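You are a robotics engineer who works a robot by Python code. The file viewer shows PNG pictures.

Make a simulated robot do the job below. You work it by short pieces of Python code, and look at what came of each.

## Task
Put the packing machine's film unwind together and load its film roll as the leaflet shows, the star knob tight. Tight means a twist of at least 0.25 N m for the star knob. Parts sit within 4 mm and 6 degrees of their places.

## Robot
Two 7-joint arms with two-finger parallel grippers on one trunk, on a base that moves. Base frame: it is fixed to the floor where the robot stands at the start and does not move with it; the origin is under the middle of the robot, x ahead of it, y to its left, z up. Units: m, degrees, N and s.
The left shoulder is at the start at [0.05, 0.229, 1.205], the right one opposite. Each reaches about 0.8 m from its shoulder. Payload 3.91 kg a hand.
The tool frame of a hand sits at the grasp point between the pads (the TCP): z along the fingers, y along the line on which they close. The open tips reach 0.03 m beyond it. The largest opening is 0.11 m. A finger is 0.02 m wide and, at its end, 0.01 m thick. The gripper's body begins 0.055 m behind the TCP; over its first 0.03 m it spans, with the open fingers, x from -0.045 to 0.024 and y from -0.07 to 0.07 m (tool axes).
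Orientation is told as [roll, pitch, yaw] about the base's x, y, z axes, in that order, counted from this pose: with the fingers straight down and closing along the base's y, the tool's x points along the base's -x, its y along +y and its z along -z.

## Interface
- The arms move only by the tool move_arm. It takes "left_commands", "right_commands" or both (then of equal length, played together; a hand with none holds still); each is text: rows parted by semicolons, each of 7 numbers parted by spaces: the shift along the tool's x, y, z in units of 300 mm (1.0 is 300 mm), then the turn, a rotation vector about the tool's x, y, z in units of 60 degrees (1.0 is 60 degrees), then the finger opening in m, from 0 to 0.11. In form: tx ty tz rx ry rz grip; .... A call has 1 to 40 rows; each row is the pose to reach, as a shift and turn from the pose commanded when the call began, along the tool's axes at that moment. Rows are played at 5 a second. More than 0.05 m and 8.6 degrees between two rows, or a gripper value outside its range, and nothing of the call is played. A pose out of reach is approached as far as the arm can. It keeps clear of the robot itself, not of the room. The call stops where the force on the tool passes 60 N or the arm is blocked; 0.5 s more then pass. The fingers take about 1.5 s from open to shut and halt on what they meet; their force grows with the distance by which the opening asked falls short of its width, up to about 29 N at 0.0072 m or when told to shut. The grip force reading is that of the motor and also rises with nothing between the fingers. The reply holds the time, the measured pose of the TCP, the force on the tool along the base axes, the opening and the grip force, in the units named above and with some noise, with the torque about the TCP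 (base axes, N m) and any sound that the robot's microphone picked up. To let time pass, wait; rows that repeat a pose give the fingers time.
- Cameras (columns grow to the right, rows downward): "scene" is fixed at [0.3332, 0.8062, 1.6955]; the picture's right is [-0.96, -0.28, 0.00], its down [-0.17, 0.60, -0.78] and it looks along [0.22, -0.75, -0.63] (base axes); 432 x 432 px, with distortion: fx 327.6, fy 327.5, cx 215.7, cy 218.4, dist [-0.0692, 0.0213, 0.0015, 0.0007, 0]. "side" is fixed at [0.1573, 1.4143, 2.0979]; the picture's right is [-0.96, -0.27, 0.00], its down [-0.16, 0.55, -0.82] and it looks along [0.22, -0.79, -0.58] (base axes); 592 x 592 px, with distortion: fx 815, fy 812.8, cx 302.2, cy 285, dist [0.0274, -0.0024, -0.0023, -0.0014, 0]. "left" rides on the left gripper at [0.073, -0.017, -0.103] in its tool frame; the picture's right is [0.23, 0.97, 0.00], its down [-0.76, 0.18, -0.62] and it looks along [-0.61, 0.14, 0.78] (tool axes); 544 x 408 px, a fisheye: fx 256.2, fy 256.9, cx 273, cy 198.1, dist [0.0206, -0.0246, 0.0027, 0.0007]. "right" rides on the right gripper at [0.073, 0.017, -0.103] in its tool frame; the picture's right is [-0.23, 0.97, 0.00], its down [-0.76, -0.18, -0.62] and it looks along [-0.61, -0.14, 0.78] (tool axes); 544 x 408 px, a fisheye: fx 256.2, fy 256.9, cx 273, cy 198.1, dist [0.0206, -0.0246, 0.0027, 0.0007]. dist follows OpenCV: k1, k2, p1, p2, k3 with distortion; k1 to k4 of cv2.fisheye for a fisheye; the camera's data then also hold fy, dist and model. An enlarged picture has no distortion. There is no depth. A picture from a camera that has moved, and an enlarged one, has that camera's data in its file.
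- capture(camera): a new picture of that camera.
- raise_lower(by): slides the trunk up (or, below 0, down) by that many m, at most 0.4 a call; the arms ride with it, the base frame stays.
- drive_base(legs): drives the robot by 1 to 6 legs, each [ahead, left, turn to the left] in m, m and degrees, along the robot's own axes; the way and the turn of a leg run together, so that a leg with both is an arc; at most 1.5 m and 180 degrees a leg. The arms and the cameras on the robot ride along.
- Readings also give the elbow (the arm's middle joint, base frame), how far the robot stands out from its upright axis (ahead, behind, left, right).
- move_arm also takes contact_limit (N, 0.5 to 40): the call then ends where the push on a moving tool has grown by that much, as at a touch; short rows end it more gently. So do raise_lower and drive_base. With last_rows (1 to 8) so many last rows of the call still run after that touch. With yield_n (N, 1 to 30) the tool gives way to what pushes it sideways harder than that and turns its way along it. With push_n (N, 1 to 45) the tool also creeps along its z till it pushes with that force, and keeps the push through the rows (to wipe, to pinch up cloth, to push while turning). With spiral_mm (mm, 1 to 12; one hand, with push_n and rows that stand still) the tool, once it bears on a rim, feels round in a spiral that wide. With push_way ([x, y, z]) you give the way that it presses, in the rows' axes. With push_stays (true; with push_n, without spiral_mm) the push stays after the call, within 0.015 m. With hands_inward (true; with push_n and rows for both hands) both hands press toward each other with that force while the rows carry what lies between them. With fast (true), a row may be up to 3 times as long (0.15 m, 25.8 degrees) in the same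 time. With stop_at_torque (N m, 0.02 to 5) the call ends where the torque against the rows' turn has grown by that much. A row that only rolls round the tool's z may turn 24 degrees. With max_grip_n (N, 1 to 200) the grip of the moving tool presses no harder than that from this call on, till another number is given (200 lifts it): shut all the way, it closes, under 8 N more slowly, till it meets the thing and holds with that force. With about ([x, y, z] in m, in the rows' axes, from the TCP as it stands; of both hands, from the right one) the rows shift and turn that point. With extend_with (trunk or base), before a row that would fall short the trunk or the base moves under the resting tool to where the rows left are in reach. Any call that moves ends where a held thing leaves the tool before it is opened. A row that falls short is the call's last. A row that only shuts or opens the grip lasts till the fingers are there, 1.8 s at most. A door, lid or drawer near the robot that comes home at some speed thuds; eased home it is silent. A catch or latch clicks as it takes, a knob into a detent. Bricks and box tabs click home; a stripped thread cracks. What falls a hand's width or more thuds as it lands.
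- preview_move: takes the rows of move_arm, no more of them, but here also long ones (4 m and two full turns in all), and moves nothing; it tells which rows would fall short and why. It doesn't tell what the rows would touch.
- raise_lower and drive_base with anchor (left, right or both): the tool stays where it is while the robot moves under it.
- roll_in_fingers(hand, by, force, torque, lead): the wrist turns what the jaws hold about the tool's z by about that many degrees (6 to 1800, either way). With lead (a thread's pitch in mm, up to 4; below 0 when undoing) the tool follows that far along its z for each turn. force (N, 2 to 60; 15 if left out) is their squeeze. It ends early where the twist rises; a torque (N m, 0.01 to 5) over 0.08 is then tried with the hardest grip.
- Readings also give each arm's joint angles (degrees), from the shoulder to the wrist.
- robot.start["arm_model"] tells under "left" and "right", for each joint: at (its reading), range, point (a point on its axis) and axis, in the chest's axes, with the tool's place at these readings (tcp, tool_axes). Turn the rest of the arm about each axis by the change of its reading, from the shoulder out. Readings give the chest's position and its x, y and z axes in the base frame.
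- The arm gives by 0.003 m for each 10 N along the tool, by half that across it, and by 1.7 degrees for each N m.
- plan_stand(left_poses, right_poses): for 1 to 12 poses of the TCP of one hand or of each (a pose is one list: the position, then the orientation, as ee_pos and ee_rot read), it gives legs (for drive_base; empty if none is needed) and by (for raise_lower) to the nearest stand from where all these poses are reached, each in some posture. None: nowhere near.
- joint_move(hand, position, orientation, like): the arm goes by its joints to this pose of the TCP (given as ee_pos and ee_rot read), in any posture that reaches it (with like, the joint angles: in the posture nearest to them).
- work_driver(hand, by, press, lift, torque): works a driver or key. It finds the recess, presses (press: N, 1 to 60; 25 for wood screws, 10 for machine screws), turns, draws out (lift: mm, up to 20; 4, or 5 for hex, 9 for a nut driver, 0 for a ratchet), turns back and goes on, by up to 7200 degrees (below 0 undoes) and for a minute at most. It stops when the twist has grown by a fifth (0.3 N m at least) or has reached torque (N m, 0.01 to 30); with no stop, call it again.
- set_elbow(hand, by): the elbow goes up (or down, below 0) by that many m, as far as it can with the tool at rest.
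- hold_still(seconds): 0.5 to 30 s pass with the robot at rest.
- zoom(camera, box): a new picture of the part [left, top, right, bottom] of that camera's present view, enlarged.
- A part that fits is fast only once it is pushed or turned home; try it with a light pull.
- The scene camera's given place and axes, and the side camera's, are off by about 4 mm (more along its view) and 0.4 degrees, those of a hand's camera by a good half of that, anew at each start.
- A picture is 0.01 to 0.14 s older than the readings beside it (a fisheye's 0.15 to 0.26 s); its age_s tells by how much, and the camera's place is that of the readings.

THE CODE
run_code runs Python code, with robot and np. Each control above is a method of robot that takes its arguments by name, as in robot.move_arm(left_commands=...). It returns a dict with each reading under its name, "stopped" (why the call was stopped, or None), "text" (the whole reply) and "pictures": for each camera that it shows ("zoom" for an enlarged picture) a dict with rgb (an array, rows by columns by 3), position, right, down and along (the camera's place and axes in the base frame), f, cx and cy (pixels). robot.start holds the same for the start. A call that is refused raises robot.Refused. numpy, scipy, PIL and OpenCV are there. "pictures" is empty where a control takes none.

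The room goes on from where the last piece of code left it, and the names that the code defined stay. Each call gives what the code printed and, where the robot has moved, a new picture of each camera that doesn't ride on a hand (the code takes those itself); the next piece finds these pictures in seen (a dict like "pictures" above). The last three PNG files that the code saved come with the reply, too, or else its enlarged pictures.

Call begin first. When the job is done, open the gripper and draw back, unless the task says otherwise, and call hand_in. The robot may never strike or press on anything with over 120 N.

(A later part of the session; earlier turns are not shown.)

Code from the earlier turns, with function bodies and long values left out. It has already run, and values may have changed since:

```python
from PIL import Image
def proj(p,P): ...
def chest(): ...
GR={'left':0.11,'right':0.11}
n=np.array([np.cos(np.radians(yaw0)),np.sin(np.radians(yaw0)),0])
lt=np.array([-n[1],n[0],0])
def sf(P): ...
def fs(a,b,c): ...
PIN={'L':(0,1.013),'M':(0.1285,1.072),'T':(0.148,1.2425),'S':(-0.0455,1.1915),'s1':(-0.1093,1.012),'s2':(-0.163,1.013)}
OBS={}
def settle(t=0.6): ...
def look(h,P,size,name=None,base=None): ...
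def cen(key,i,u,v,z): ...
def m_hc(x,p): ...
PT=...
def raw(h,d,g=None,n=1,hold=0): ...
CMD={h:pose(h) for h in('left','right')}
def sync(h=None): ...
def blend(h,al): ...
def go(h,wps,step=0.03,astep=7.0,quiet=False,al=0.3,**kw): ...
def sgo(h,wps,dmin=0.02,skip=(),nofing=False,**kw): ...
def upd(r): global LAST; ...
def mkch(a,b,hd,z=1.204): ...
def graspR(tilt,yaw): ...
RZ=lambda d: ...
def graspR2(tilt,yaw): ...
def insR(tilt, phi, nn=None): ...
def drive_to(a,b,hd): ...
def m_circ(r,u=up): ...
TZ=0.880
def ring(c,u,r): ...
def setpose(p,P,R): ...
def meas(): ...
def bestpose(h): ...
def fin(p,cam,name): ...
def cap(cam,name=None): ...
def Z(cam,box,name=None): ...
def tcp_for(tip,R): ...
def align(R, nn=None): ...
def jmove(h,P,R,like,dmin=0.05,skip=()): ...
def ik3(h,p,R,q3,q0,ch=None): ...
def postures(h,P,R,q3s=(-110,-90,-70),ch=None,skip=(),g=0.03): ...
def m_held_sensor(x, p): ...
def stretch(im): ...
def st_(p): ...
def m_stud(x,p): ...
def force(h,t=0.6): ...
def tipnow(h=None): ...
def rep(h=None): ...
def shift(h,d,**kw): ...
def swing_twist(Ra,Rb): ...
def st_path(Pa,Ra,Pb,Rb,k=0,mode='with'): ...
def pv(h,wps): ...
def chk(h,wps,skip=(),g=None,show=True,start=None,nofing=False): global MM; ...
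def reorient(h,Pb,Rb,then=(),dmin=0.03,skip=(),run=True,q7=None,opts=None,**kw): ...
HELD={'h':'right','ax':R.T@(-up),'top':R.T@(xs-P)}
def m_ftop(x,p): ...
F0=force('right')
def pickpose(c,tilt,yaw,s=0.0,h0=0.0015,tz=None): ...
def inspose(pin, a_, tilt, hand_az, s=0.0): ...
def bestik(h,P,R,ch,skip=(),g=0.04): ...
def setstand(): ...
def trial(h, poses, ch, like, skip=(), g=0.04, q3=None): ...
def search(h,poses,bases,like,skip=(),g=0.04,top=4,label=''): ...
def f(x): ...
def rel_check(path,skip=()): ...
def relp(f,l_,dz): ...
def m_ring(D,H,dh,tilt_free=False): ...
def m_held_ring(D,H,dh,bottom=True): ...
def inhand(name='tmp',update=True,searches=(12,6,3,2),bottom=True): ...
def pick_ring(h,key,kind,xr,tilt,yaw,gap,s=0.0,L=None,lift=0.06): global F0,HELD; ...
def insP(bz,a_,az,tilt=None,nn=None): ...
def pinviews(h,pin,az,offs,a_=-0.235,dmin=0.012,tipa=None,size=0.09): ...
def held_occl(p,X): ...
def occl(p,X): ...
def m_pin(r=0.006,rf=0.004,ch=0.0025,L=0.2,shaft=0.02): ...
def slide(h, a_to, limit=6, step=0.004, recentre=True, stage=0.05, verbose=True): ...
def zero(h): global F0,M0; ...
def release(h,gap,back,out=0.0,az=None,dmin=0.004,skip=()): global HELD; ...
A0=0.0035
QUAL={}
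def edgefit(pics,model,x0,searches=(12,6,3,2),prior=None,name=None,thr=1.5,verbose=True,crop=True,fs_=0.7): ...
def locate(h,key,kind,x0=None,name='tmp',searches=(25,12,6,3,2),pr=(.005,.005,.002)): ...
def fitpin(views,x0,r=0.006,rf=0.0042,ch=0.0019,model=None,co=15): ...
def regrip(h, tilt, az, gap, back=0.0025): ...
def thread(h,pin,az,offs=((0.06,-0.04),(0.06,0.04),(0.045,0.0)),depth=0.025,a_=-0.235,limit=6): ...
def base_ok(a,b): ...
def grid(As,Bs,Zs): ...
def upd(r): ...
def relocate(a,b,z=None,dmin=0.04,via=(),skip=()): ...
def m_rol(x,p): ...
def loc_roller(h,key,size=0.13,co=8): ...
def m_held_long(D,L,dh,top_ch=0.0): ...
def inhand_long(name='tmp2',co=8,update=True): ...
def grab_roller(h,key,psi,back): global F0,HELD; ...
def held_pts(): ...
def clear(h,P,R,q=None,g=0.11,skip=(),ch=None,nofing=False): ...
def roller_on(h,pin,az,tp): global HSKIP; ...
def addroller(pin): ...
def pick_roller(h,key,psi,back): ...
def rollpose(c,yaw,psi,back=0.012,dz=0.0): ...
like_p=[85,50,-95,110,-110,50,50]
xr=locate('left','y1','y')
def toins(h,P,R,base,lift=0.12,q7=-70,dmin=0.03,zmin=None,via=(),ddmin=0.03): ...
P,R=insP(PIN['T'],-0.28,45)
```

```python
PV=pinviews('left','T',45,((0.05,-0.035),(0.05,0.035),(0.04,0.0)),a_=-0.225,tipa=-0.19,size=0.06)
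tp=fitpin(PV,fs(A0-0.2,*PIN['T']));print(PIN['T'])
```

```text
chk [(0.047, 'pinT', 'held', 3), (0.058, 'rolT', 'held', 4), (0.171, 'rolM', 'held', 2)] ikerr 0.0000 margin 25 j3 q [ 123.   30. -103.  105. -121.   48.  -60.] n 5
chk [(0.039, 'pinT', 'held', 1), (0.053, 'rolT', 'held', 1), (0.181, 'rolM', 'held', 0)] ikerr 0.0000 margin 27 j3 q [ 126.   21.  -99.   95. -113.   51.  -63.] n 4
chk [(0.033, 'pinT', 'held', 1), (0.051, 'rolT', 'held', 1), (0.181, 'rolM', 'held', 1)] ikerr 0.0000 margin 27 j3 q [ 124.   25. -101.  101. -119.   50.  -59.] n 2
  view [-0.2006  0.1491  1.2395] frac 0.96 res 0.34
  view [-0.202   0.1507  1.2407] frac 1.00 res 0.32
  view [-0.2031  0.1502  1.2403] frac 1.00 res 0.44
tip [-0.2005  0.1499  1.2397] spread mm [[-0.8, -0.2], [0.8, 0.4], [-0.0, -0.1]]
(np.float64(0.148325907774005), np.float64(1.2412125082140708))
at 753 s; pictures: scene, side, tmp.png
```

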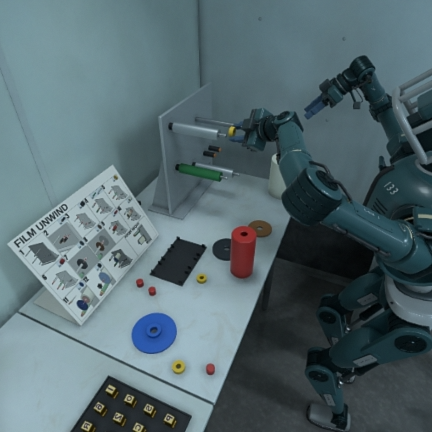

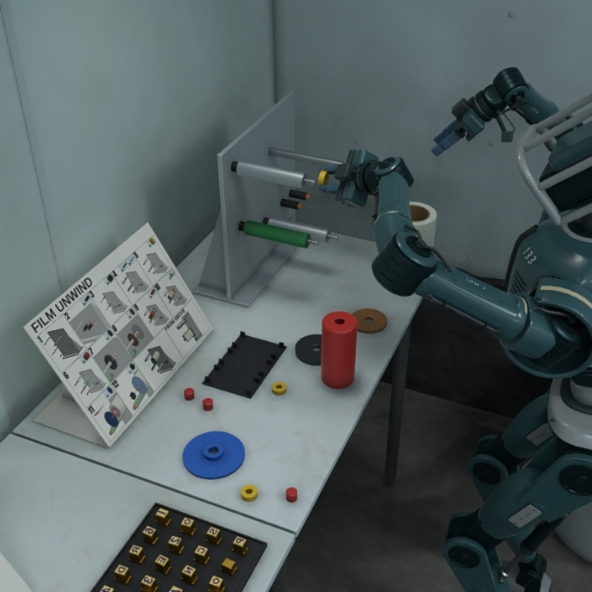

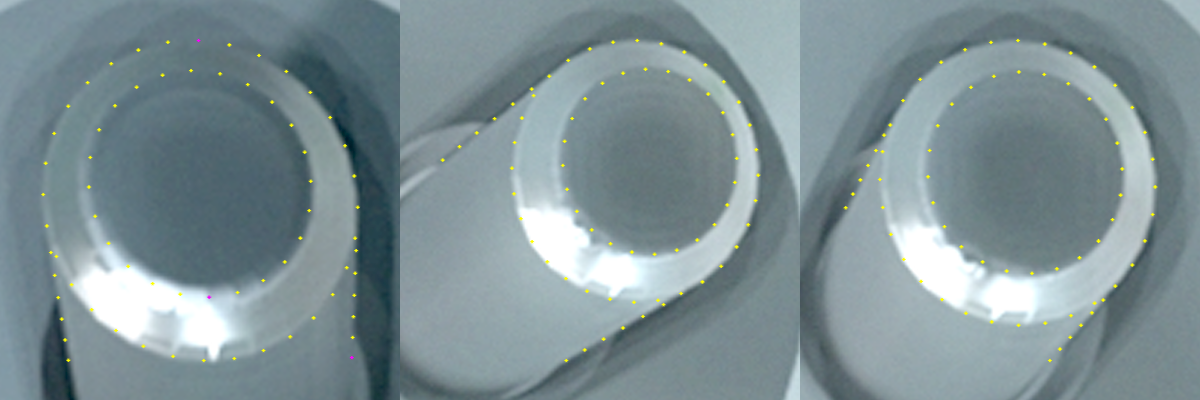

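```python
h='left';az=45
inhand('tmp2')
sgo(h,[insP(tp[1:],tp[0]-0.025,az),insP(tp[1:],tp[0]-0.008,az)],dmin=0.004,step=0.01,al=0,quiet=True)
settle();z=look(h,fs(*tp),0.05,'a')
zero(h);st=slide(h,-0.165,step=0.002,stage=0.02,limit=6);print(LAST['text'][:400])
```

```text
fit n,medres [(113, 118, 0.3)]
in hand: top [-0.0037 -0.      0.0217] moved mm [0. 0. 0.] tilt 0.2
chk [(0.011, 'pinT', 'held', 2), (0.034, 'rolT', 'held', 2), (0.143, 'rolM', 'held', 2)] ikerr 0.0000 margin 26 j3 q [ 120.   20. -102.   97. -124.   49.  -56.] n 3
a -0.1885 (meas -0.1883) b,z 0.1499 1.2397 F [-0.1  0.1  0.7] M [ 0.01 -0.03 -0.02]
STOPPED: stopped in row 10 (left hand): the force on the tool changed by as much as was asked; the commanded pose now lies on the row's line, as far along as the tool go
a -0.1733 (meas -0.1733) b,z 0.1499 1.2397 F [-2.8  0.4 -0.7] M [ 0.02  0.02 -0.01]
clock: 764.8
left_ee_pos: [0.5639, -0.1232, 1.2474]
left_ee_rot: [-60.3, -35.4, 37.9]
left_ft_force: [-2.8, 0.2, -0.7]
left_mean force: [-2.64, 0.5, -0.81]
left_moment: [0.02, 0.03, 0.0]
left_finger_gap: 0.0311
left_finger_force: 29.0
left_joint angles: [118.0, 17.3, -102.9, 88.4, -121.4, 44.3, -61.3]
left_elbow: [0.3198, 0.2614, 1.33]
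right_ee_pos: [0.3151, -0.336, 1.2821]
right_ee_rot: [-0.1, -4
at 765 s; pictures: scene, side, tmp2.png, a.png
```

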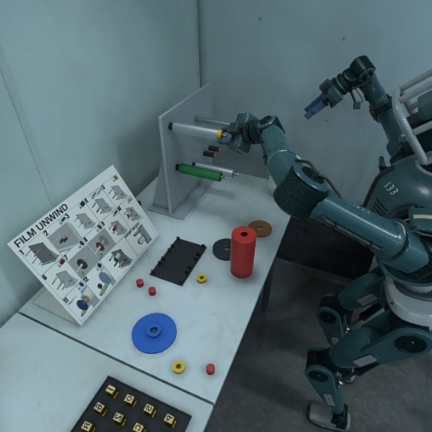

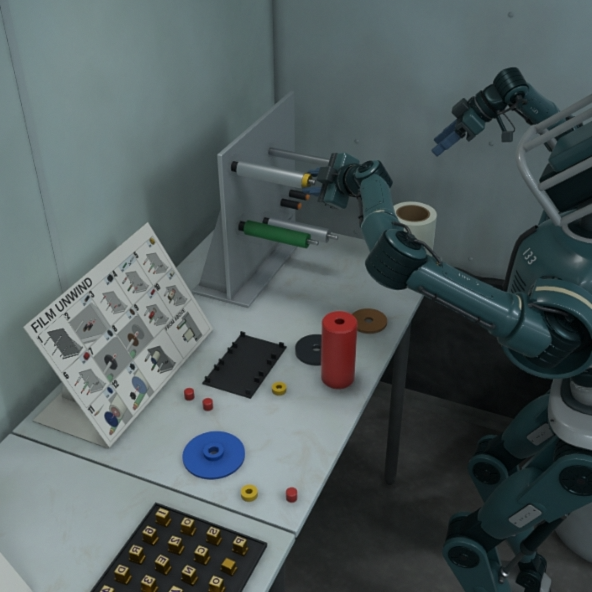

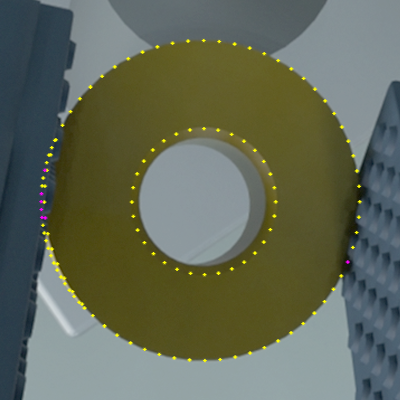

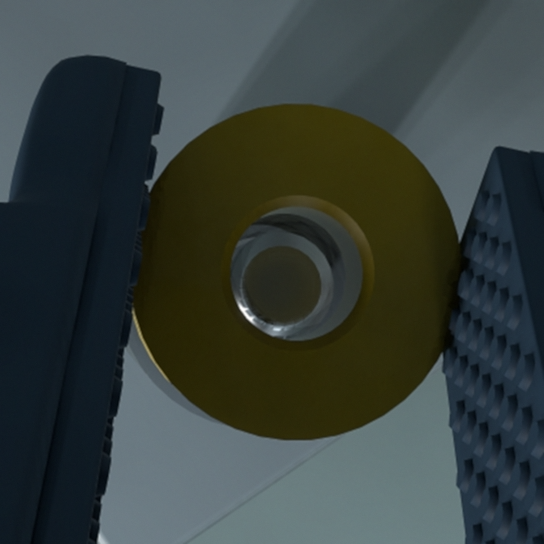

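```python
print([l for l in LAST['text'].split('\n') if 'sound' in l or 'heard' in l])
shift(h,0.004*n,step=0.001,contact_limit=8);print(tipnow(h),(force(h)-F0).round(1),[l for l in LAST['text'].split('\n') if 'sound' in l or 'heard' in l])
shift(h,-0.0003*n)
release(h,0.05,0.09)
OBS['colT']=('cyl',fs(A0-0.19,*PIN['T']),fs(A0-0.178,*PIN['T']),0.016)
z=robot.zoom(camera='side',box=[215,135,355,275])['pictures']['zoom'];Image.fromarray(z['rgb']).save('a.png')
```

```text
[]
(array([-0.1733,  0.148 ,  1.2408]), array([-0.1693,  0.1499,  1.2397])) [-7.6  0.3 -0.2] []
chk [(0.015, 'rolT', 'finger', 0), (0.017, 'pinT', 'finger', 0), (0.126, 'rolM', 'finger', 0)] ikerr 0.0000 margin 25 j3 q [ 123.   22. -101.  108. -126.   55.  -49.] n 5
left pos [0.4788, -0.1121, 1.2466] rot [-60.3, -35.3, 37.8] F [-0.7, 0.7, 0.6] M [0.0, -0.02, 0.03] gap 0.0499 gf 0.0 q [121.8, 21.9, -99.8, 107.3, -126.0, 55.3, -49.3] elb [0.3086, 0.2846, 1.344] chz 1.1913
at 771 s; pictures: scene, side, a.png
```

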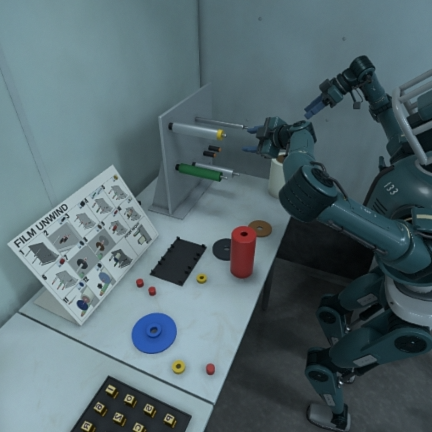

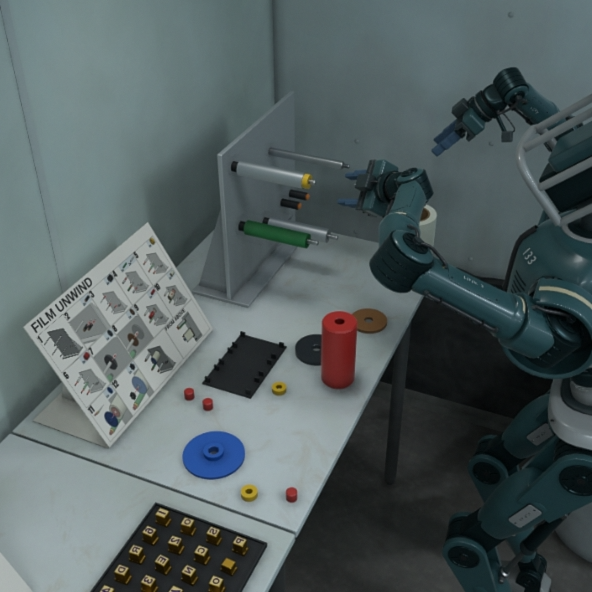

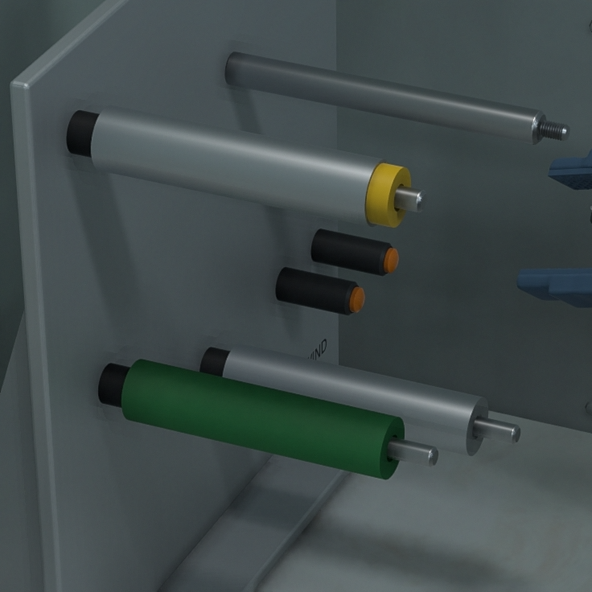

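```python
def fetch(key,kind,base,tilt,yaw,gap,s,back=0.04,q7=60,hover=0.17):
    if back: sgo('left',(CMD['left'][0]-back*n+0.03*lt,CMD['left'][1]),quiet=True)
    relocate(*base)
    P,R=pickpose(PT[key],tilt,yaw,s);GR['left']=gap
    reorient('left',P+[0,0,hover],R,then=[(P+[0,0,0.05],R)],q7=q7)
    xr=locate('left',key,kind);print(xr,QUAL);return xr
xr=fetch('y2','y',(-0.92,0.32,1.19),38,-7,0.05,0.0015,q7=30)
pick_ring('left','y2','y',xr,38,-7,0.05,s=0.0015);print(HELD)
```

```text
chk [(0.078, 'pinT', 'finger', 0), (0.089, 'colT', 'finger', 0), (0.101, 'rolT', 'finger', 0)] ikerr 0.0000 margin 25 j4 q [ 124.   29.  -99.  119. -126.   59.  -46.] n 3
drive check (0.104, 'pinT', 'finger', 'left')
base [-0.9195  0.3214  1.1913] -7.04
0 with ok 0.042 0.0 [ 47.  54.  25.  24.  39.  56. 130.] [  89.   63. -103.   86. -111.   42.   34.]
left pos [0.5225, 0.4565, 0.9605] rot [0.0, 37.9, 173.0] F [-0.8, -0.1, 0.1] M [0.04, 0.02, -0.01] gap 0.0499 gf 0.2 q [89.0, 63.0, -103.5, 85.8, -110.2, 41.9, 34.1] elb [0.1448, 0.5998, 1.1841] chz 1.1888
fit n,medres [(119, 120, 0.36)]
[0.5367 0.4563 0.8823] {'frac': np.float64(0.9916666666666667), 'res': 0.35988911629288545}
chk [(0.036, 'blue', 'finger', 2), (0.037, 'cap3', 'body', 2), (0.213, 'cap2', 'finger', 2)] ikerr 0.0000 margin 23 j3 q [  85.   61. -105.   83. -113.   37.   36.] n 3
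fit n,medres [(118, 120, 0.37)]
ring [0.5367 0.4576 0.882 ]
STOPPED: stopped in row 5 (left hand): the force on the tool changed by as much as was asked; the commanded pose now lies on the row's line, as far along as the tool got
corner height at touch -0.0030 True
F [-0.1  0.1  0.1]
left pos [0.5251, 0.4588, 0.9111] rot [0.0, 37.9, 172.9] F [0.0, 0.5, -0.1] M [0.03, 0.03, 0.03] gap 0.0294 gf 28.9 q [83.0, 60.7, -103.9, 81.8, -113.3, 36.0, 36.1] elb [0.1502, 0.5916, 1.1653] chz 1.1888
fit n,medres [(100, 104, 0.41)]
in hand: top [-0.0026 -0.0001  0.0221] moved mm [-2.2 -0.1  2. ] tilt 0.6
left pos [0.5238, 0.4584, 0.9728] rot [-0.1, 37.9, 172.9] F [0.7, 0.0, -0.5] M [0.0, 0.02, 0.02] gap 0.0294 gf 29.3 q [88.7, 63.5, -100.6, 85.7, -109.2, 44.2, 32.1] elb [0.1429, 0.6012, 1.1833] chz 1.1888
fit n,medres [(98, 104, 0.31)]
in hand: top [-0.0027 -0.0001  0.0224] moved mm [-0.2  0.   0.3] tilt 0.5
{'h': 'left', 'kind': 'y', 'ax': array([-0.6157, -0.    ,  0.788 ]), 'top': array([-0.0027, -0.0001,  0.0224]), 'L': 0.012, 'tip': array([-0.0101, -0.0001,  0.0318])}
at 790 s; pictures: scene, side, tmp.png, tmp2.png
```

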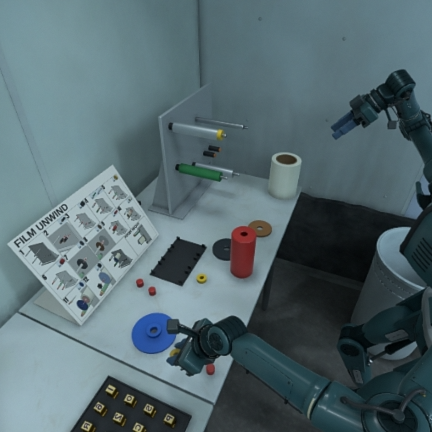

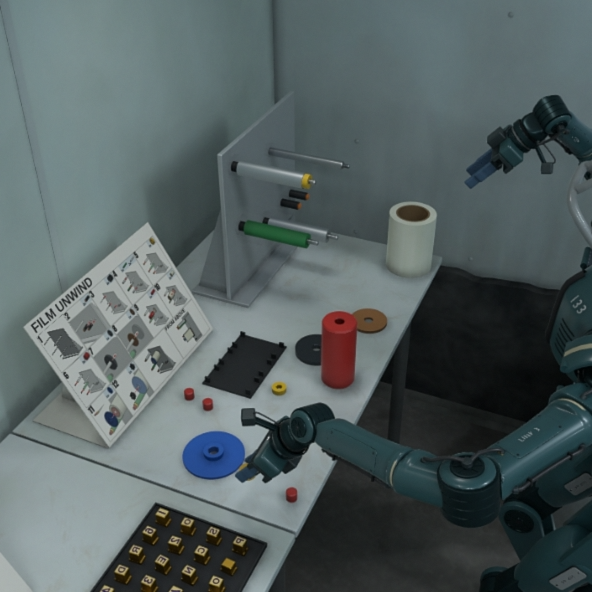

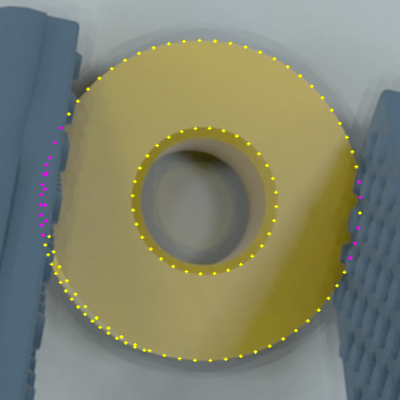

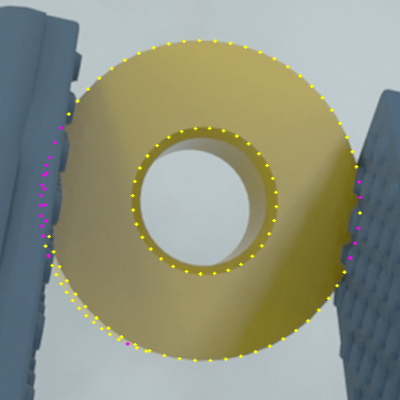

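```python
az=50;pin='M'
P,R=insP(PIN[pin],-0.28,az)
toins('left',P,R,(-0.80,0.2,1.12),zmin=1.17,q7=-55)
PV=pinviews('left',pin,az,((0.05,-0.035),(0.05,0.035),(0.04,0.0)),a_=-0.225,tipa=-0.19,size=0.06)
tp=fitpin(PV,fs(A0-0.2,*PIN[pin]));print(PIN[pin])
```

```text
chk [(0.077, 'blue', 'held', 0), (0.079, 'table', 'held', 0), (0.082, 'cap3', 'held', 0)] ikerr 0.0000 margin 28 j3 q [ 101.   64.  -95.   86. -101.   59.   26.] n 6
0 with ok 0.078 0.0 [ 52.  40.  23.  26.  31.  55. 131.] [ 118.   17. -105.  113. -133.   59.  -41.]
left pos [0.3501, 0.0061, 1.171] rot [-53.7, -37.3, 32.2] F [-0.1, -0.3, 0.0] M [0.03, 0.04, 0.01] gap 0.0294 gf 29.1 q [118.7, 17.1, -104.5, 113.7, -132.5, 59.5, -41.8] elb [0.2285, 0.389, 1.3317] chz 1.1905
drive check (0.086, 'pinM', 'held', 'left')
base [-0.7977  0.2009  1.1198] -6.96
chk [(0.048, 'pinM', 'held', 3), (0.058, 'rolM', 'held', 3), (0.059, 'mand', 'body', 3)] ikerr 0.0000 margin 19 j3 q [ 117.   26. -109.  110. -133.   49.  -50.] n 4
chk [(0.039, 'pinM', 'held', 1), (0.053, 'rolM', 'held', 1), (0.077, 'mand', 'body', 0)] ikerr 0.0000 margin 21 j3 q [ 120.   17. -104.  101. -124.   52.  -54.] n 4
chk [(0.033, 'pinM', 'held', 1), (0.051, 'rolM', 'held', 1), (0.084, 'pinT', 'body', 0)] ikerr 0.0000 margin 21 j3 q [ 118.   20. -107.  106. -130.   51.  -51.] n 2
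  view [-0.2008  0.1319  1.0686] frac 1.00 res 0.21
  view [-0.2008  0.1311  1.0686] frac 1.00 res 0.36
  view [-0.201   0.1313  1.0699] frac 0.99 res 0.37
tip [-0.1992  0.1312  1.0687] spread mm [[0.3, -0.4], [-0.1, -0.9], [-0.1, 0.6]]
(np.float64(0.12867592039500445), np.float64(1.068253462842564))
at 803 s; pictures: scene, side, tmp.png
```

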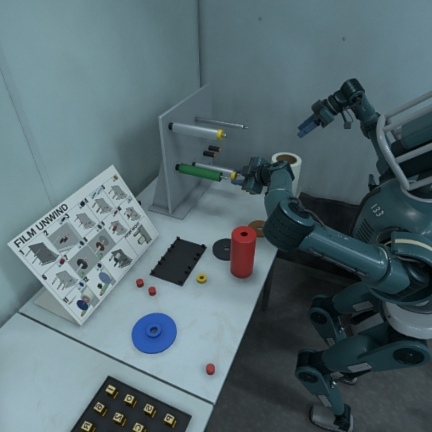

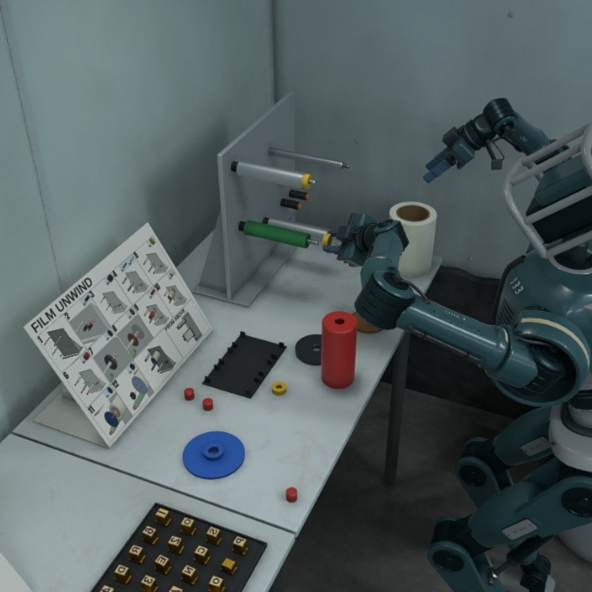

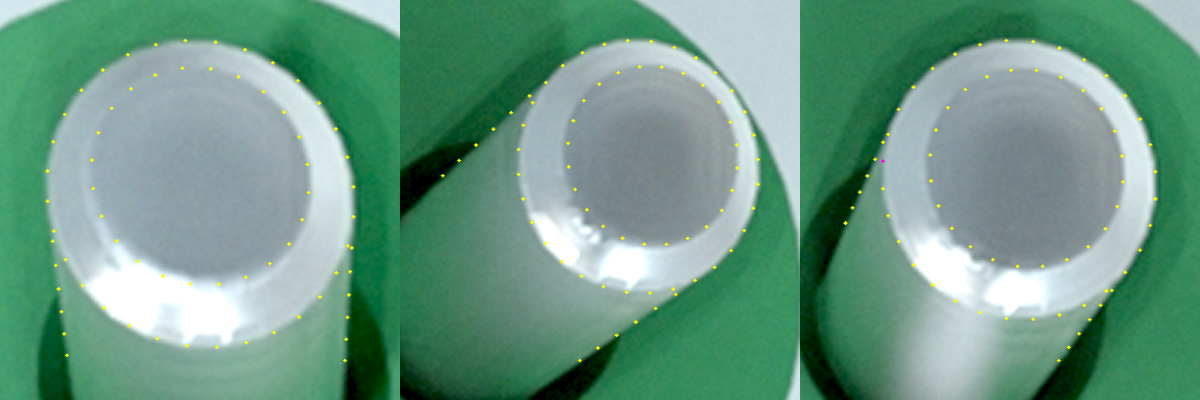

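```python
def snd(): return [l for l in LAST['text'].split('\n') if 'sound' in l or 'heard' in l]
def collar_on(pin,az,tp,h='left'):
    inhand('tmp2')
    sgo(h,[insP(tp[1:],tp[0]-0.025,az),insP(tp[1:],tp[0]-0.008,az)],dmin=0.004,step=0.01,al=0,quiet=True)
    settle();z=look(h,fs(*tp),0.05,'a')
    zero(h);st=slide(h,-0.165,step=0.002,stage=0.02,limit=6);print(snd())
    a_=tipnow(h)[0][0]
    if not st or a_<tp[0]+0.021: print('NOT HOME');return
    release(h,0.05,0.09)
    OBS['col'+pin]=('cyl',fs(A0-0.19,*PIN[pin]),fs(A0-0.178,*PIN[pin]),0.016)
    z=robot.zoom(camera='side',box=[215,135,355,275])['pictures']['zoom'];Image.fromarray(z['rgb']).save('b.png')
collar_on(pin,az,tp)
```

```text
fit n,medres [(88, 98, 0.46)]
in hand: top [-0.0027  0.      0.0223] moved mm [ 0.   0.1 -0. ] tilt 4.4
chk [(0.01, 'pinM', 'held', 2), (0.033, 'rolM', 'held', 2), (0.093, 'mand', 'body', 0)] ikerr 0.0000 margin 20 j3 q [ 113.   16. -108.  100. -134.   50.  -49.] n 3
a -0.1872 (meas -0.1890) b,z 0.1312 1.0687 F [-0.9 -2.6  2.5] M [-0.04 -0.1  -0.08]
STOPPED: stopped in row 10 (left hand): the force on the tool changed by as much as was asked; the commanded pose now lies on the row's line, as far along as the tool go
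a -0.1718 (meas -0.1719) b,z 0.1308 1.0691 F [-2.7 -0.5  0.3] M [ 0.03  0.   -0.02]
[]
chk [(0.017, 'rolM', 'finger', 0), (0.018, 'pinM', 'finger', 0), (0.083, 'colT', 'body', 0)] ikerr 0.0000 margin 20 j3 q [ 115.   17. -106.  111. -136.   57.  -42.] n 5
left pos [0.4719, -0.1284, 1.0782] rot [-53.8, -37.2, 31.8] F [0.3, -0.4, -0.2] M [-0.07, -0.06, 0.02] gap 0.0499 gf 0.0 q [114.8, 17.2, -106.1, 111.7, -136.7, 57.5, -41.9] elb [0.3436, 0.2565, 1.2403] chz 1.1203
at 818 s; pictures: scene, side, tmp2.png, a.png, b.png
```

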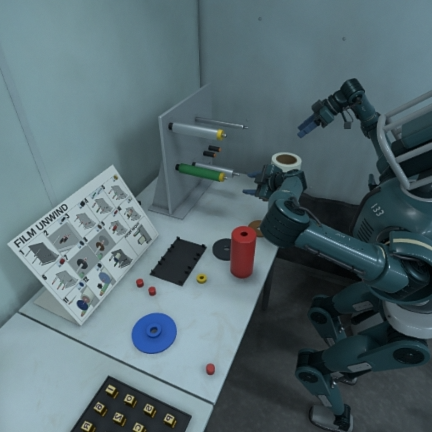

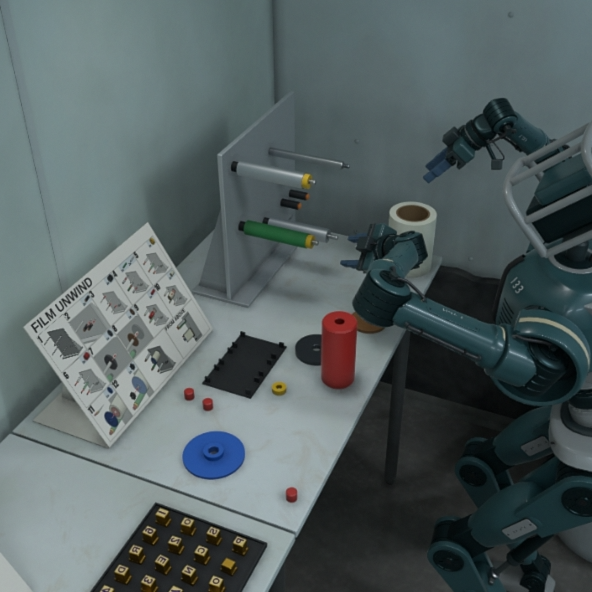

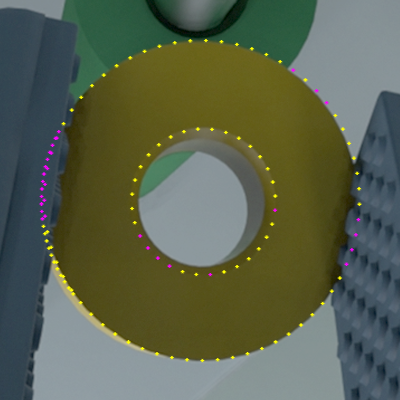

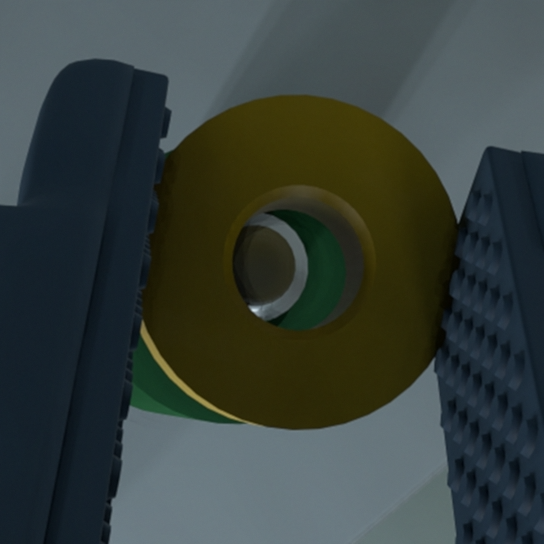

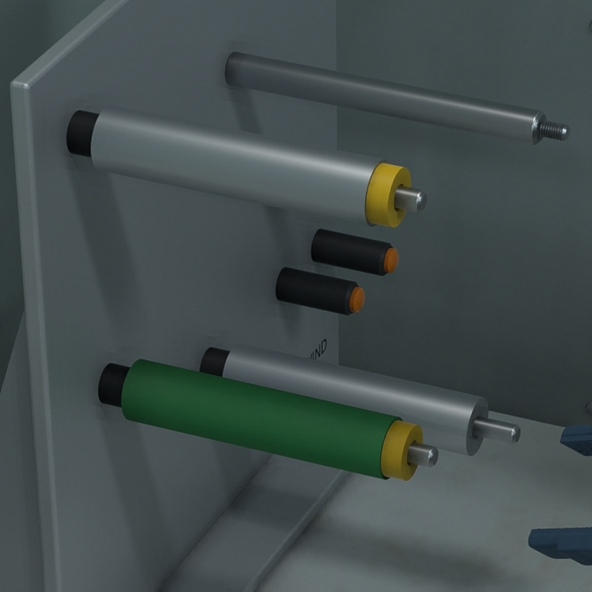

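```python
sgo('left',(CMD['left'][0]-0.04*n+0.0*lt+[0,0,0.08],CMD['left'][1]),quiet=True)
k='y0'
for tilt in [36,42]:
  for yaw in [-35,-45,-55,-70]:
    P,R=pickpose(PT[k],tilt,yaw,0.001)
    search('left',[(P+[0,0,0.17],R),(P,R)],grid([-0.92,-0.85],[0.25,0.32],[1.12,1.19]),like_p,skip=(k,'table'),g=0.046,top=1,label='%s t%d y%d'%(k,tilt,yaw))
s=cap('side')
for nm,c,r,hh in [('mand',PT['mand'][:2],0.0375,0.157)]:
    print(proj(s,np.array([*c,TZ+hh])))
print(OBS['mand'],OBS['rack'])
```

```text
chk [(0.076, 'pinM', 'finger', 0), (0.087, 'colM', 'finger', 0), (0.099, 'rolM', 'finger', 0)] ikerr 0.0000 margin 23 j3 q [ 125.   19.  -99.  114. -122.   61.  -47.] n 5
y0 t36 y-35 (-0.92, 0.25, 1.19) ((0.018, 'mand', 'body'), 'm 28 j3 q6 38', array([ 98.,  36., -95.,  69., -88.,  56.,   7.]), array([  82.,   33., -100.,   64.,  -94.,   38.,    6.]))
y0 t36 y-45 (-0.92, 0.25, 1.19) ((0.015, 'rack', 'finger'), 'm 30 j3 q6 40', array([ 97.,  36., -95.,  64., -78.,  57., -11.]), array([ 81.,  33., -98.,  59., -81.,  40., -16.]))
y0 t36 y-55 (-0.92, 0.25, 1.12) ((0.012, 'rack', 'finger'), 'm 30 j3 q6 49', array([104.,  32., -95.,  53., -66.,  67., -28.]), array([ 88.,  34., -98.,  58., -69.,  49., -32.]))
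y0 t36 y-70 (-0.92, 0.25, 1.12) ((0.01, 'rack', 'finger'), 'm 32 j3 q6 60', array([103.,  25., -95.,  38., -56.,  76., -51.]), array([ 87.,  28., -96.,  43., -56.,  60., -57.]))
y0 t42 y-35 (-0.92, 0.25, 1.19) ((0.018, 'mand', 'body'), 'm 28 j3 q6 31', array([ 97.,  40., -95.,  75., -91.,  49.,  10.]), array([  80.,   36., -100.,   69.,  -99.,   31.,   11.]))
y0 t42 y-45 (-0.92, 0.25, 1.19) ((0.016, 'rack', 'finger'), 'm 30 j3 q6 33', array([ 96.,  40., -95.,  70., -79.,  49., -10.]), array([ 79.,  36., -97.,  64., -80.,  33., -17.]))
y0 t42 y-55 (-0.92, 0.25, 1.12) ((0.013, 'rack', 'finger'), 'm 31 j3 q6 43', array([103.,  36., -95.,  59., -64.,  60., -28.]), array([ 86.,  37., -97.,  62., -65.,  43., -35.]))
y0 t42 y-70 (-0.92, 0.25, 1.12) ((0.011, 'rack', 'finger'), 'm 32 j3 q6 56', array([102.,  30., -95.,  43., -51.,  71., -52.]), array([ 85.,  31., -95.,  46., -51.,  56., -62.]))
[[339.4014 323.2102]]
('cyl', array([0.4532, 0.0921, 0.88  ]), array([0.4532, 0.0921, 1.037 ]), 0.0375) ('box', array([0.664 , 0.1043, 0.891 ]), array([0.0595, 0.0934, 0.011 ]), array([[ 0.9918,  0.1279,  0.    ],
       [-0.1279,  0.9918,  0.    ],
       [ 0.    ,  0.    ,  1.    ]]))
at 819 s; pictures: scene, side
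```

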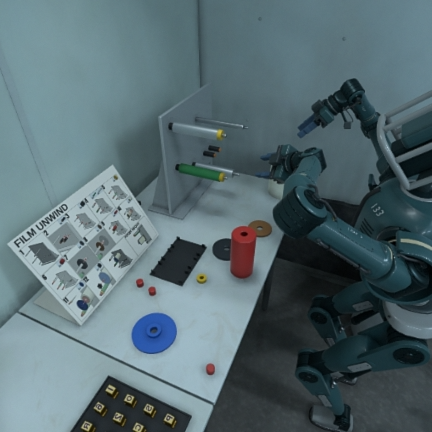

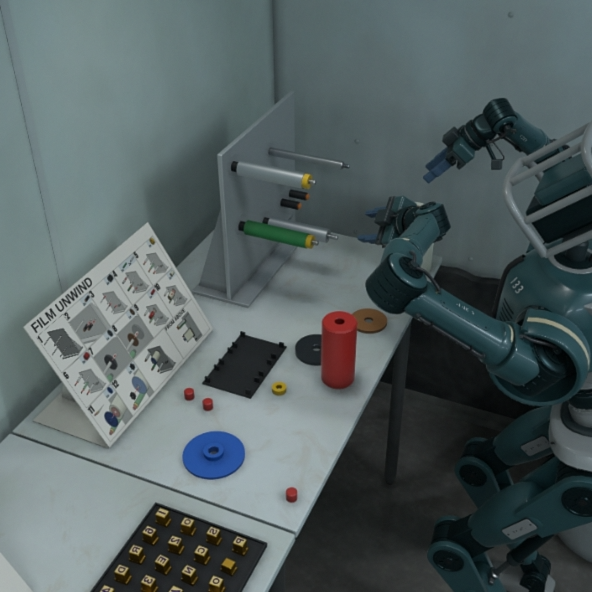

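```python
relocate(-0.92,0.26,1.15)
P,R=pickpose(PT['y0'],42,-48,0.001);GR['left']=0.046
print(clear('left',P,R,None,0.046,skip=('y0','table'))[:3])
reorient('left',P+[0,0,0.22]+0.02*lt,R,q7=-15)
sgo('left',[(P+[0,0,0.1]+0.02*lt,R),(P+[0,0,0.05],R)],dmin=0.02,step=0.02)
xr=locate('left','y0','y');print(xr,QUAL)
b=cap('left','l')
```

```text
drive check (0.121, 'pinT', 'finger', 'left')
base [-0.9211  0.2593  1.1477] -6.96
[(0.015, 'rack', 'finger'), (0.028, 'mand', 'body'), (0.075, 'dark', 'finger')]
0 with ok 0.07 0.0 [ 46.  44.  29.  30.  44.  53. 127.] [102.  37. -88.  61. -74.  62. -17.]
left pos [0.5603, 0.1936, 1.1303] rot [0.0, 41.9, 131.7] F [-0.7, 0.3, 0.6] M [0.02, 0.0, 0.0] gap 0.0462 gf 0.1 q [101.6, 36.4, -86.8, 61.1, -74.7, 62.9, -17.5] elb [0.2197, 0.4285, 1.2024] chz 1.1483
chk [(0.028, 'mand', 'body', 8), (0.039, 'rack', 'finger', 8), (0.042, 'y0', 'finger', 8)] ikerr 0.0000 margin 36 j3 q [ 86.  37. -92.  67. -81.  44. -16.] n 9
left pos [0.5592, 0.1761, 0.9589] rot [0.0, 41.9, 132.2] F [0.3, -0.1, -0.5] M [-0.03, 0.02, 0.0] gap 0.0462 gf 0.1 q [86.3, 37.4, -92.5, 67.0, -80.0, 43.5, -16.1] elb [0.2212, 0.429, 1.1298] chz 1.1484
fit n,medres [(119, 120, 0.39)]
[0.5674 0.1639 0.8797] {'frac': np.float64(0.9916666666666667), 'res': 0.3875011829401728}
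at 829 s; pictures: scene, side, tmp.png, l.png
```

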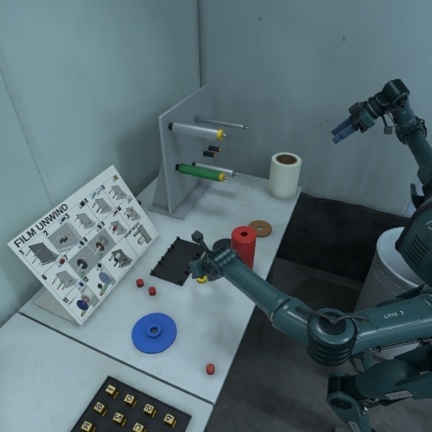

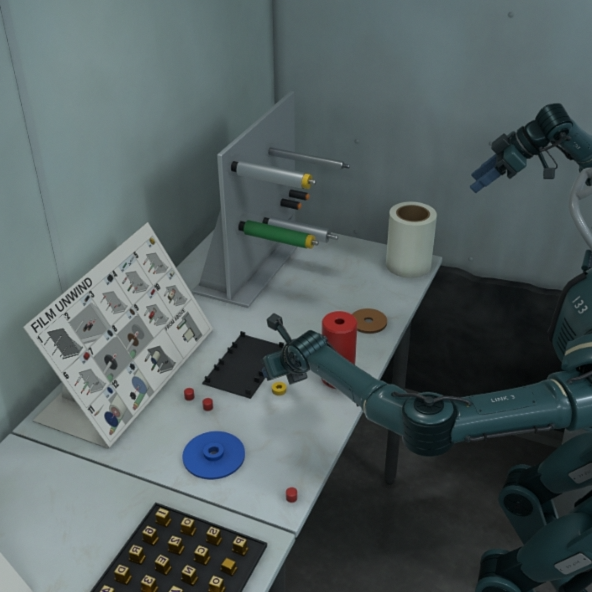

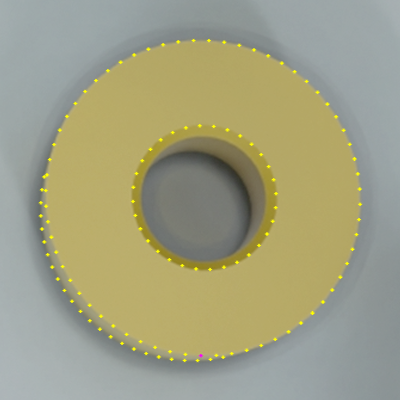

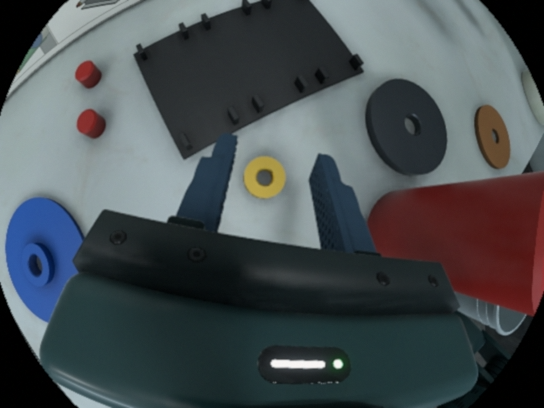

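```python
pick_ring('left','y0','y',xr,42,-48,0.046,s=0.001);print(HELD)
```

```text
chk [(0.014, 'rack', 'finger', 2), (0.027, 'mand', 'body', 0), (0.075, 'dark', 'finger', 2)] ikerr 0.0000 margin 35 j3 q [ 82.  36. -93.  65. -80.  39. -19.] n 3
fit n,medres [(119, 120, 0.37)]
ring [0.5676 0.1659 0.8797]
STOPPED: stopped in row 5 (left hand): the force on the tool changed by as much as was asked; the commanded pose now lies on the row's line, as far along as the tool got
corner height at touch 0.0005 True
F [0.  0.4 0.2]
left pos [0.5593, 0.1756, 0.9112] rot [0.0, 41.9, 132.3] F [0.5, 0.5, 0.1] M [0.02, 0.02, -0.02] gap 0.0305 gf 28.9 q [80.9, 35.9, -92.5, 64.3, -80.5, 39.1, -18.9] elb [0.2205, 0.4251, 1.1063] chz 1.1484
fit n,medres [(111, 113, 0.32)]
in hand: top [-0.0017 -0.0001  0.023 ] moved mm [ 0.7 -0.1 -0.1] tilt 0.5
left pos [0.5579, 0.174, 0.9694] rot [0.1, 41.9, 132.3] F [0.1, -0.7, 0.2] M [0.03, -0.01, -0.05] gap 0.0305 gf 29.3 q [86.7, 37.5, -91.6, 67.4, -80.7, 44.6, -15.4] elb [0.2227, 0.4339, 1.1331] chz 1.1484
fit n,medres [(111, 113, 0.27)]
in hand: top [-0.0017 -0.0001  0.0229] moved mm [-0.  0. -0.] tilt 0.2
{'h': 'left', 'kind': 'y', 'ax': array([-0.6691, -0.    ,  0.7431]), 'top': array([-0.0017, -0.0001,  0.0229]), 'L': 0.012, 'tip': array([-0.0098, -0.0001,  0.0319])}
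at 839 s; pictures: scene, side, tmp.png, tmp2.png
```

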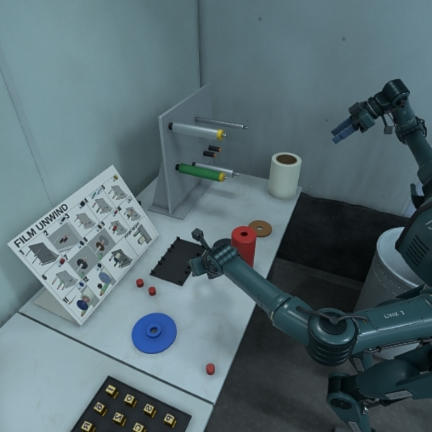

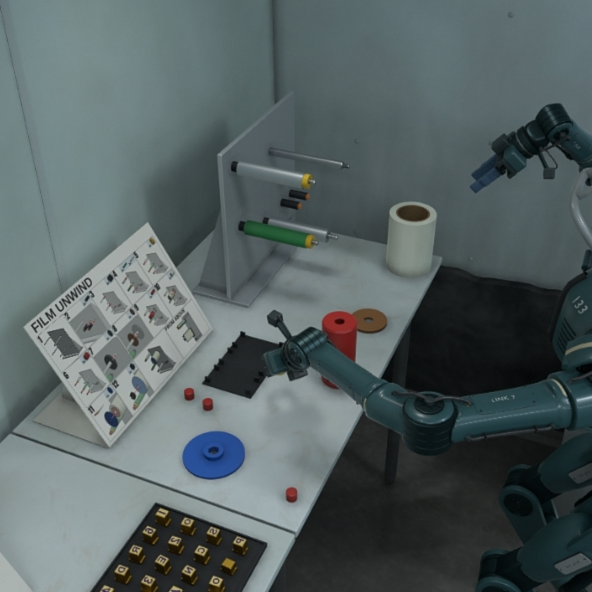

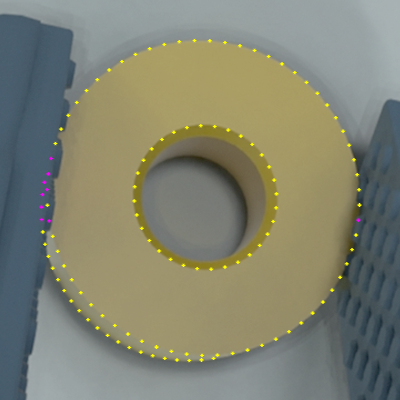

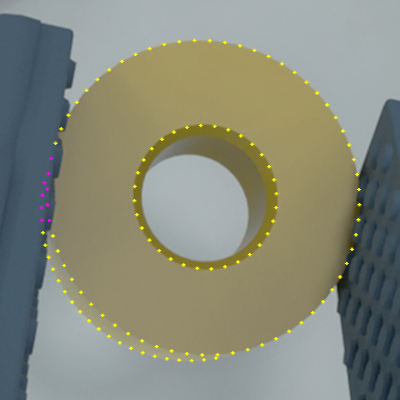

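```python
az=60;pin='L'
sgo('left',(CMD['left'][0]+[0,0,0.17]+0.02*lt,CMD['left'][1]),dmin=0.02,quiet=True)
P,R=insP((PIN[pin][0]+0.02,PIN[pin][1]),-0.26,az)
toins('left',P,R,(-0.735,0.155,1.11),lift=0,zmin=1.13,q7=-55,via=[(-0.80,0.2)])
print(tipnow('left'))
```

```text
chk [(0.032, 'mand', 'body', 0), (0.064, 'rack', 'held', 0), (0.079, 'table', 'held', 0)] ikerr 0.0000 margin 37 j3 q [102.  36. -87.  60. -75.  64. -17.] n 9
0 with ok 0.064 0.0 [ 48.  26.  28.  36.  46.  49. 122.] [ 122.    3. -100.  106. -118.   66.  -50.]
left pos [0.2908, -0.1124, 1.1285] rot [-40.7, -40.1, 21.6] F [0.3, -1.1, -0.9] M [0.02, 0.03, -0.03] gap 0.0305 gf 29.0 q [123.1, 2.9, -101.3, 106.1, -117.7, 65.0, -49.2] elb [0.2056, 0.258, 1.3145] chz 1.148
drive check (0.081, 'pinL', 'held', 'left')
base [-0.7348  0.153   1.1124] -6.86
(array([-0.2592,  0.0193,  1.0791]), array([-0.2592,  0.0193,  1.0791]))
at 848 s; pictures: scene, side
```

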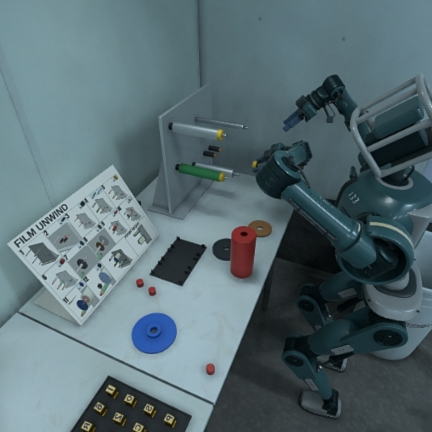

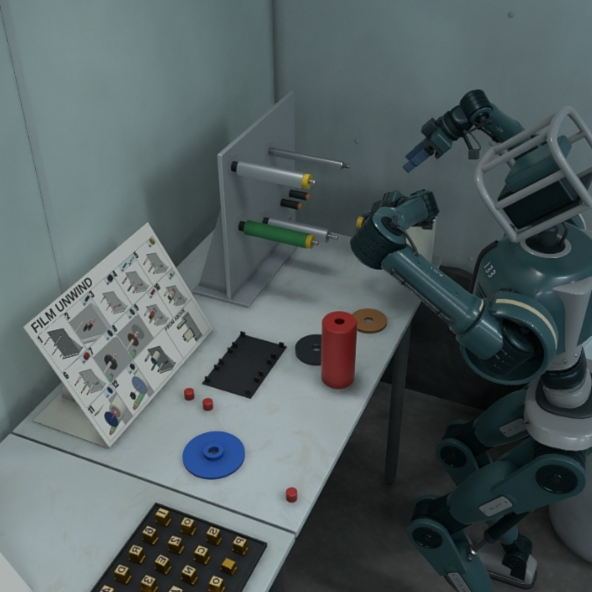

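```python
PV=pinviews('left',pin,az,((0.05,0.035),(0.05,-0.035),(0.04,0.0)),a_=-0.225,tipa=-0.19,size=0.06)
tp=fitpin(PV,fs(A0-0.2,*PIN[pin]));print(PIN[pin])
```

```text
chk [(0.048, 'pinL', 'held', 2), (0.058, 'rolL', 'held', 2), (0.075, 'pinS', 'body', 2)] ikerr 0.0000 margin 22 j2 q [ 120.   -1. -103.   96. -118.   61.  -53.] n 3
chk [(0.039, 'pinL', 'held', 1), (0.054, 'rolL', 'held', 1), (0.062, 'colM', 'held', 3)] ikerr 0.0000 margin 21 j3 q [ 118.    9. -107.  108. -126.   60.  -49.] n 4
chk [(0.033, 'pinL', 'held', 1), (0.051, 'rolL', 'held', 1), (0.073, 'pinM', 'body', 0)] ikerr 0.0000 margin 22 j3 q [ 117.    3. -105.  102. -124.   61.  -50.] n 2
  view [-0.2018 -0.0009  1.0112] frac 0.97 res 0.39
  view [-0.2021 -0.0019  1.0108] frac 0.96 res 0.41
  view [-0.2016 -0.0014  1.0102] frac 0.96 res 0.40
tip [-0.2008 -0.0015  1.0102] spread mm [[0.7, 0.5], [-0.8, 0.1], [0.0, -0.3]]
(np.float64(0.0005806433600478909), np.float64(1.0096360540322522))
at 853 s; pictures: scene, side, tmp.png
```

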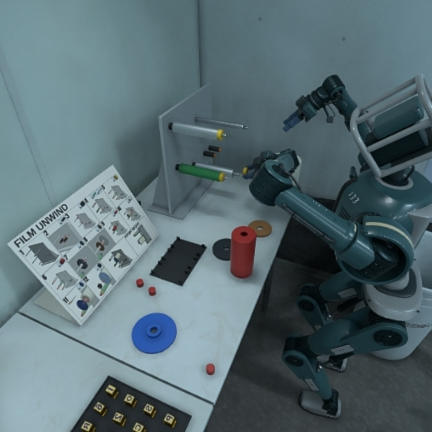

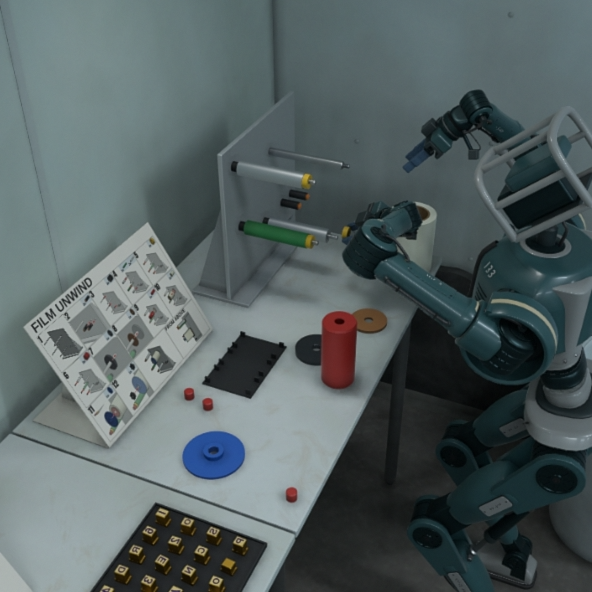

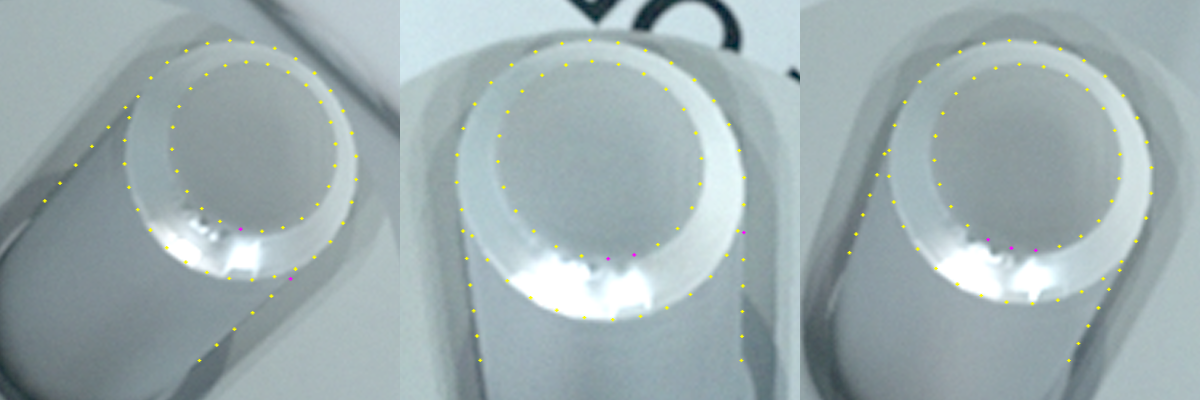

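```python
collar_on(pin,az,tp)
```

```text
fit n,medres [(104, 114, 0.22)]
in hand: top [-0.0018 -0.0001  0.0231] moved mm [-0.1  0.   0.2] tilt -0.1
chk [(0.012, 'pinL', 'held', 3), (0.034, 'rolL', 'held', 3), (0.06, 'film', 'body', 2)] ikerr 0.0000 margin 20 j3 q [ 113.   -2. -108.   96. -128.   59.  -49.] n 4
a -0.1888 (meas -0.1886) b,z -0.0015 1.0102 F [-0.  -0.2  0.2] M [-0.02  0.02 -0.  ]
STOPPED: stopped in row 10 (left hand): the force on the tool changed by as much as was asked; the commanded pose now lies on the row's line, as far along as the tool go
a -0.1731 (meas -0.1732) b,z -0.0015 1.0102 F [-2.2 -0.6 -0.1] M [-0.02  0.04 -0.05]
[]
chk [(0.017, 'pinL', 'finger', 0), (0.018, 'rolL', 'finger', 0), (0.054, 'film', 'body', 4)] ikerr 0.0000 margin 19 j3 q [ 116.   -3. -106.  105. -128.   66.  -41.] n 5
left pos [0.4559, -0.2591, 1.0224] rot [-40.9, -40.0, 21.7] F [-0.5, 0.5, -0.3] M [0.01, -0.02, 0.01] gap 0.0494 gf 0.2 q [115.5, -2.8, -105.9, 105.2, -127.9, 66.0, -41.5] elb [0.3882, 0.0972, 1.2367] chz 1.1088
at 868 s; pictures: scene, side, tmp2.png, a.png, b.png
```

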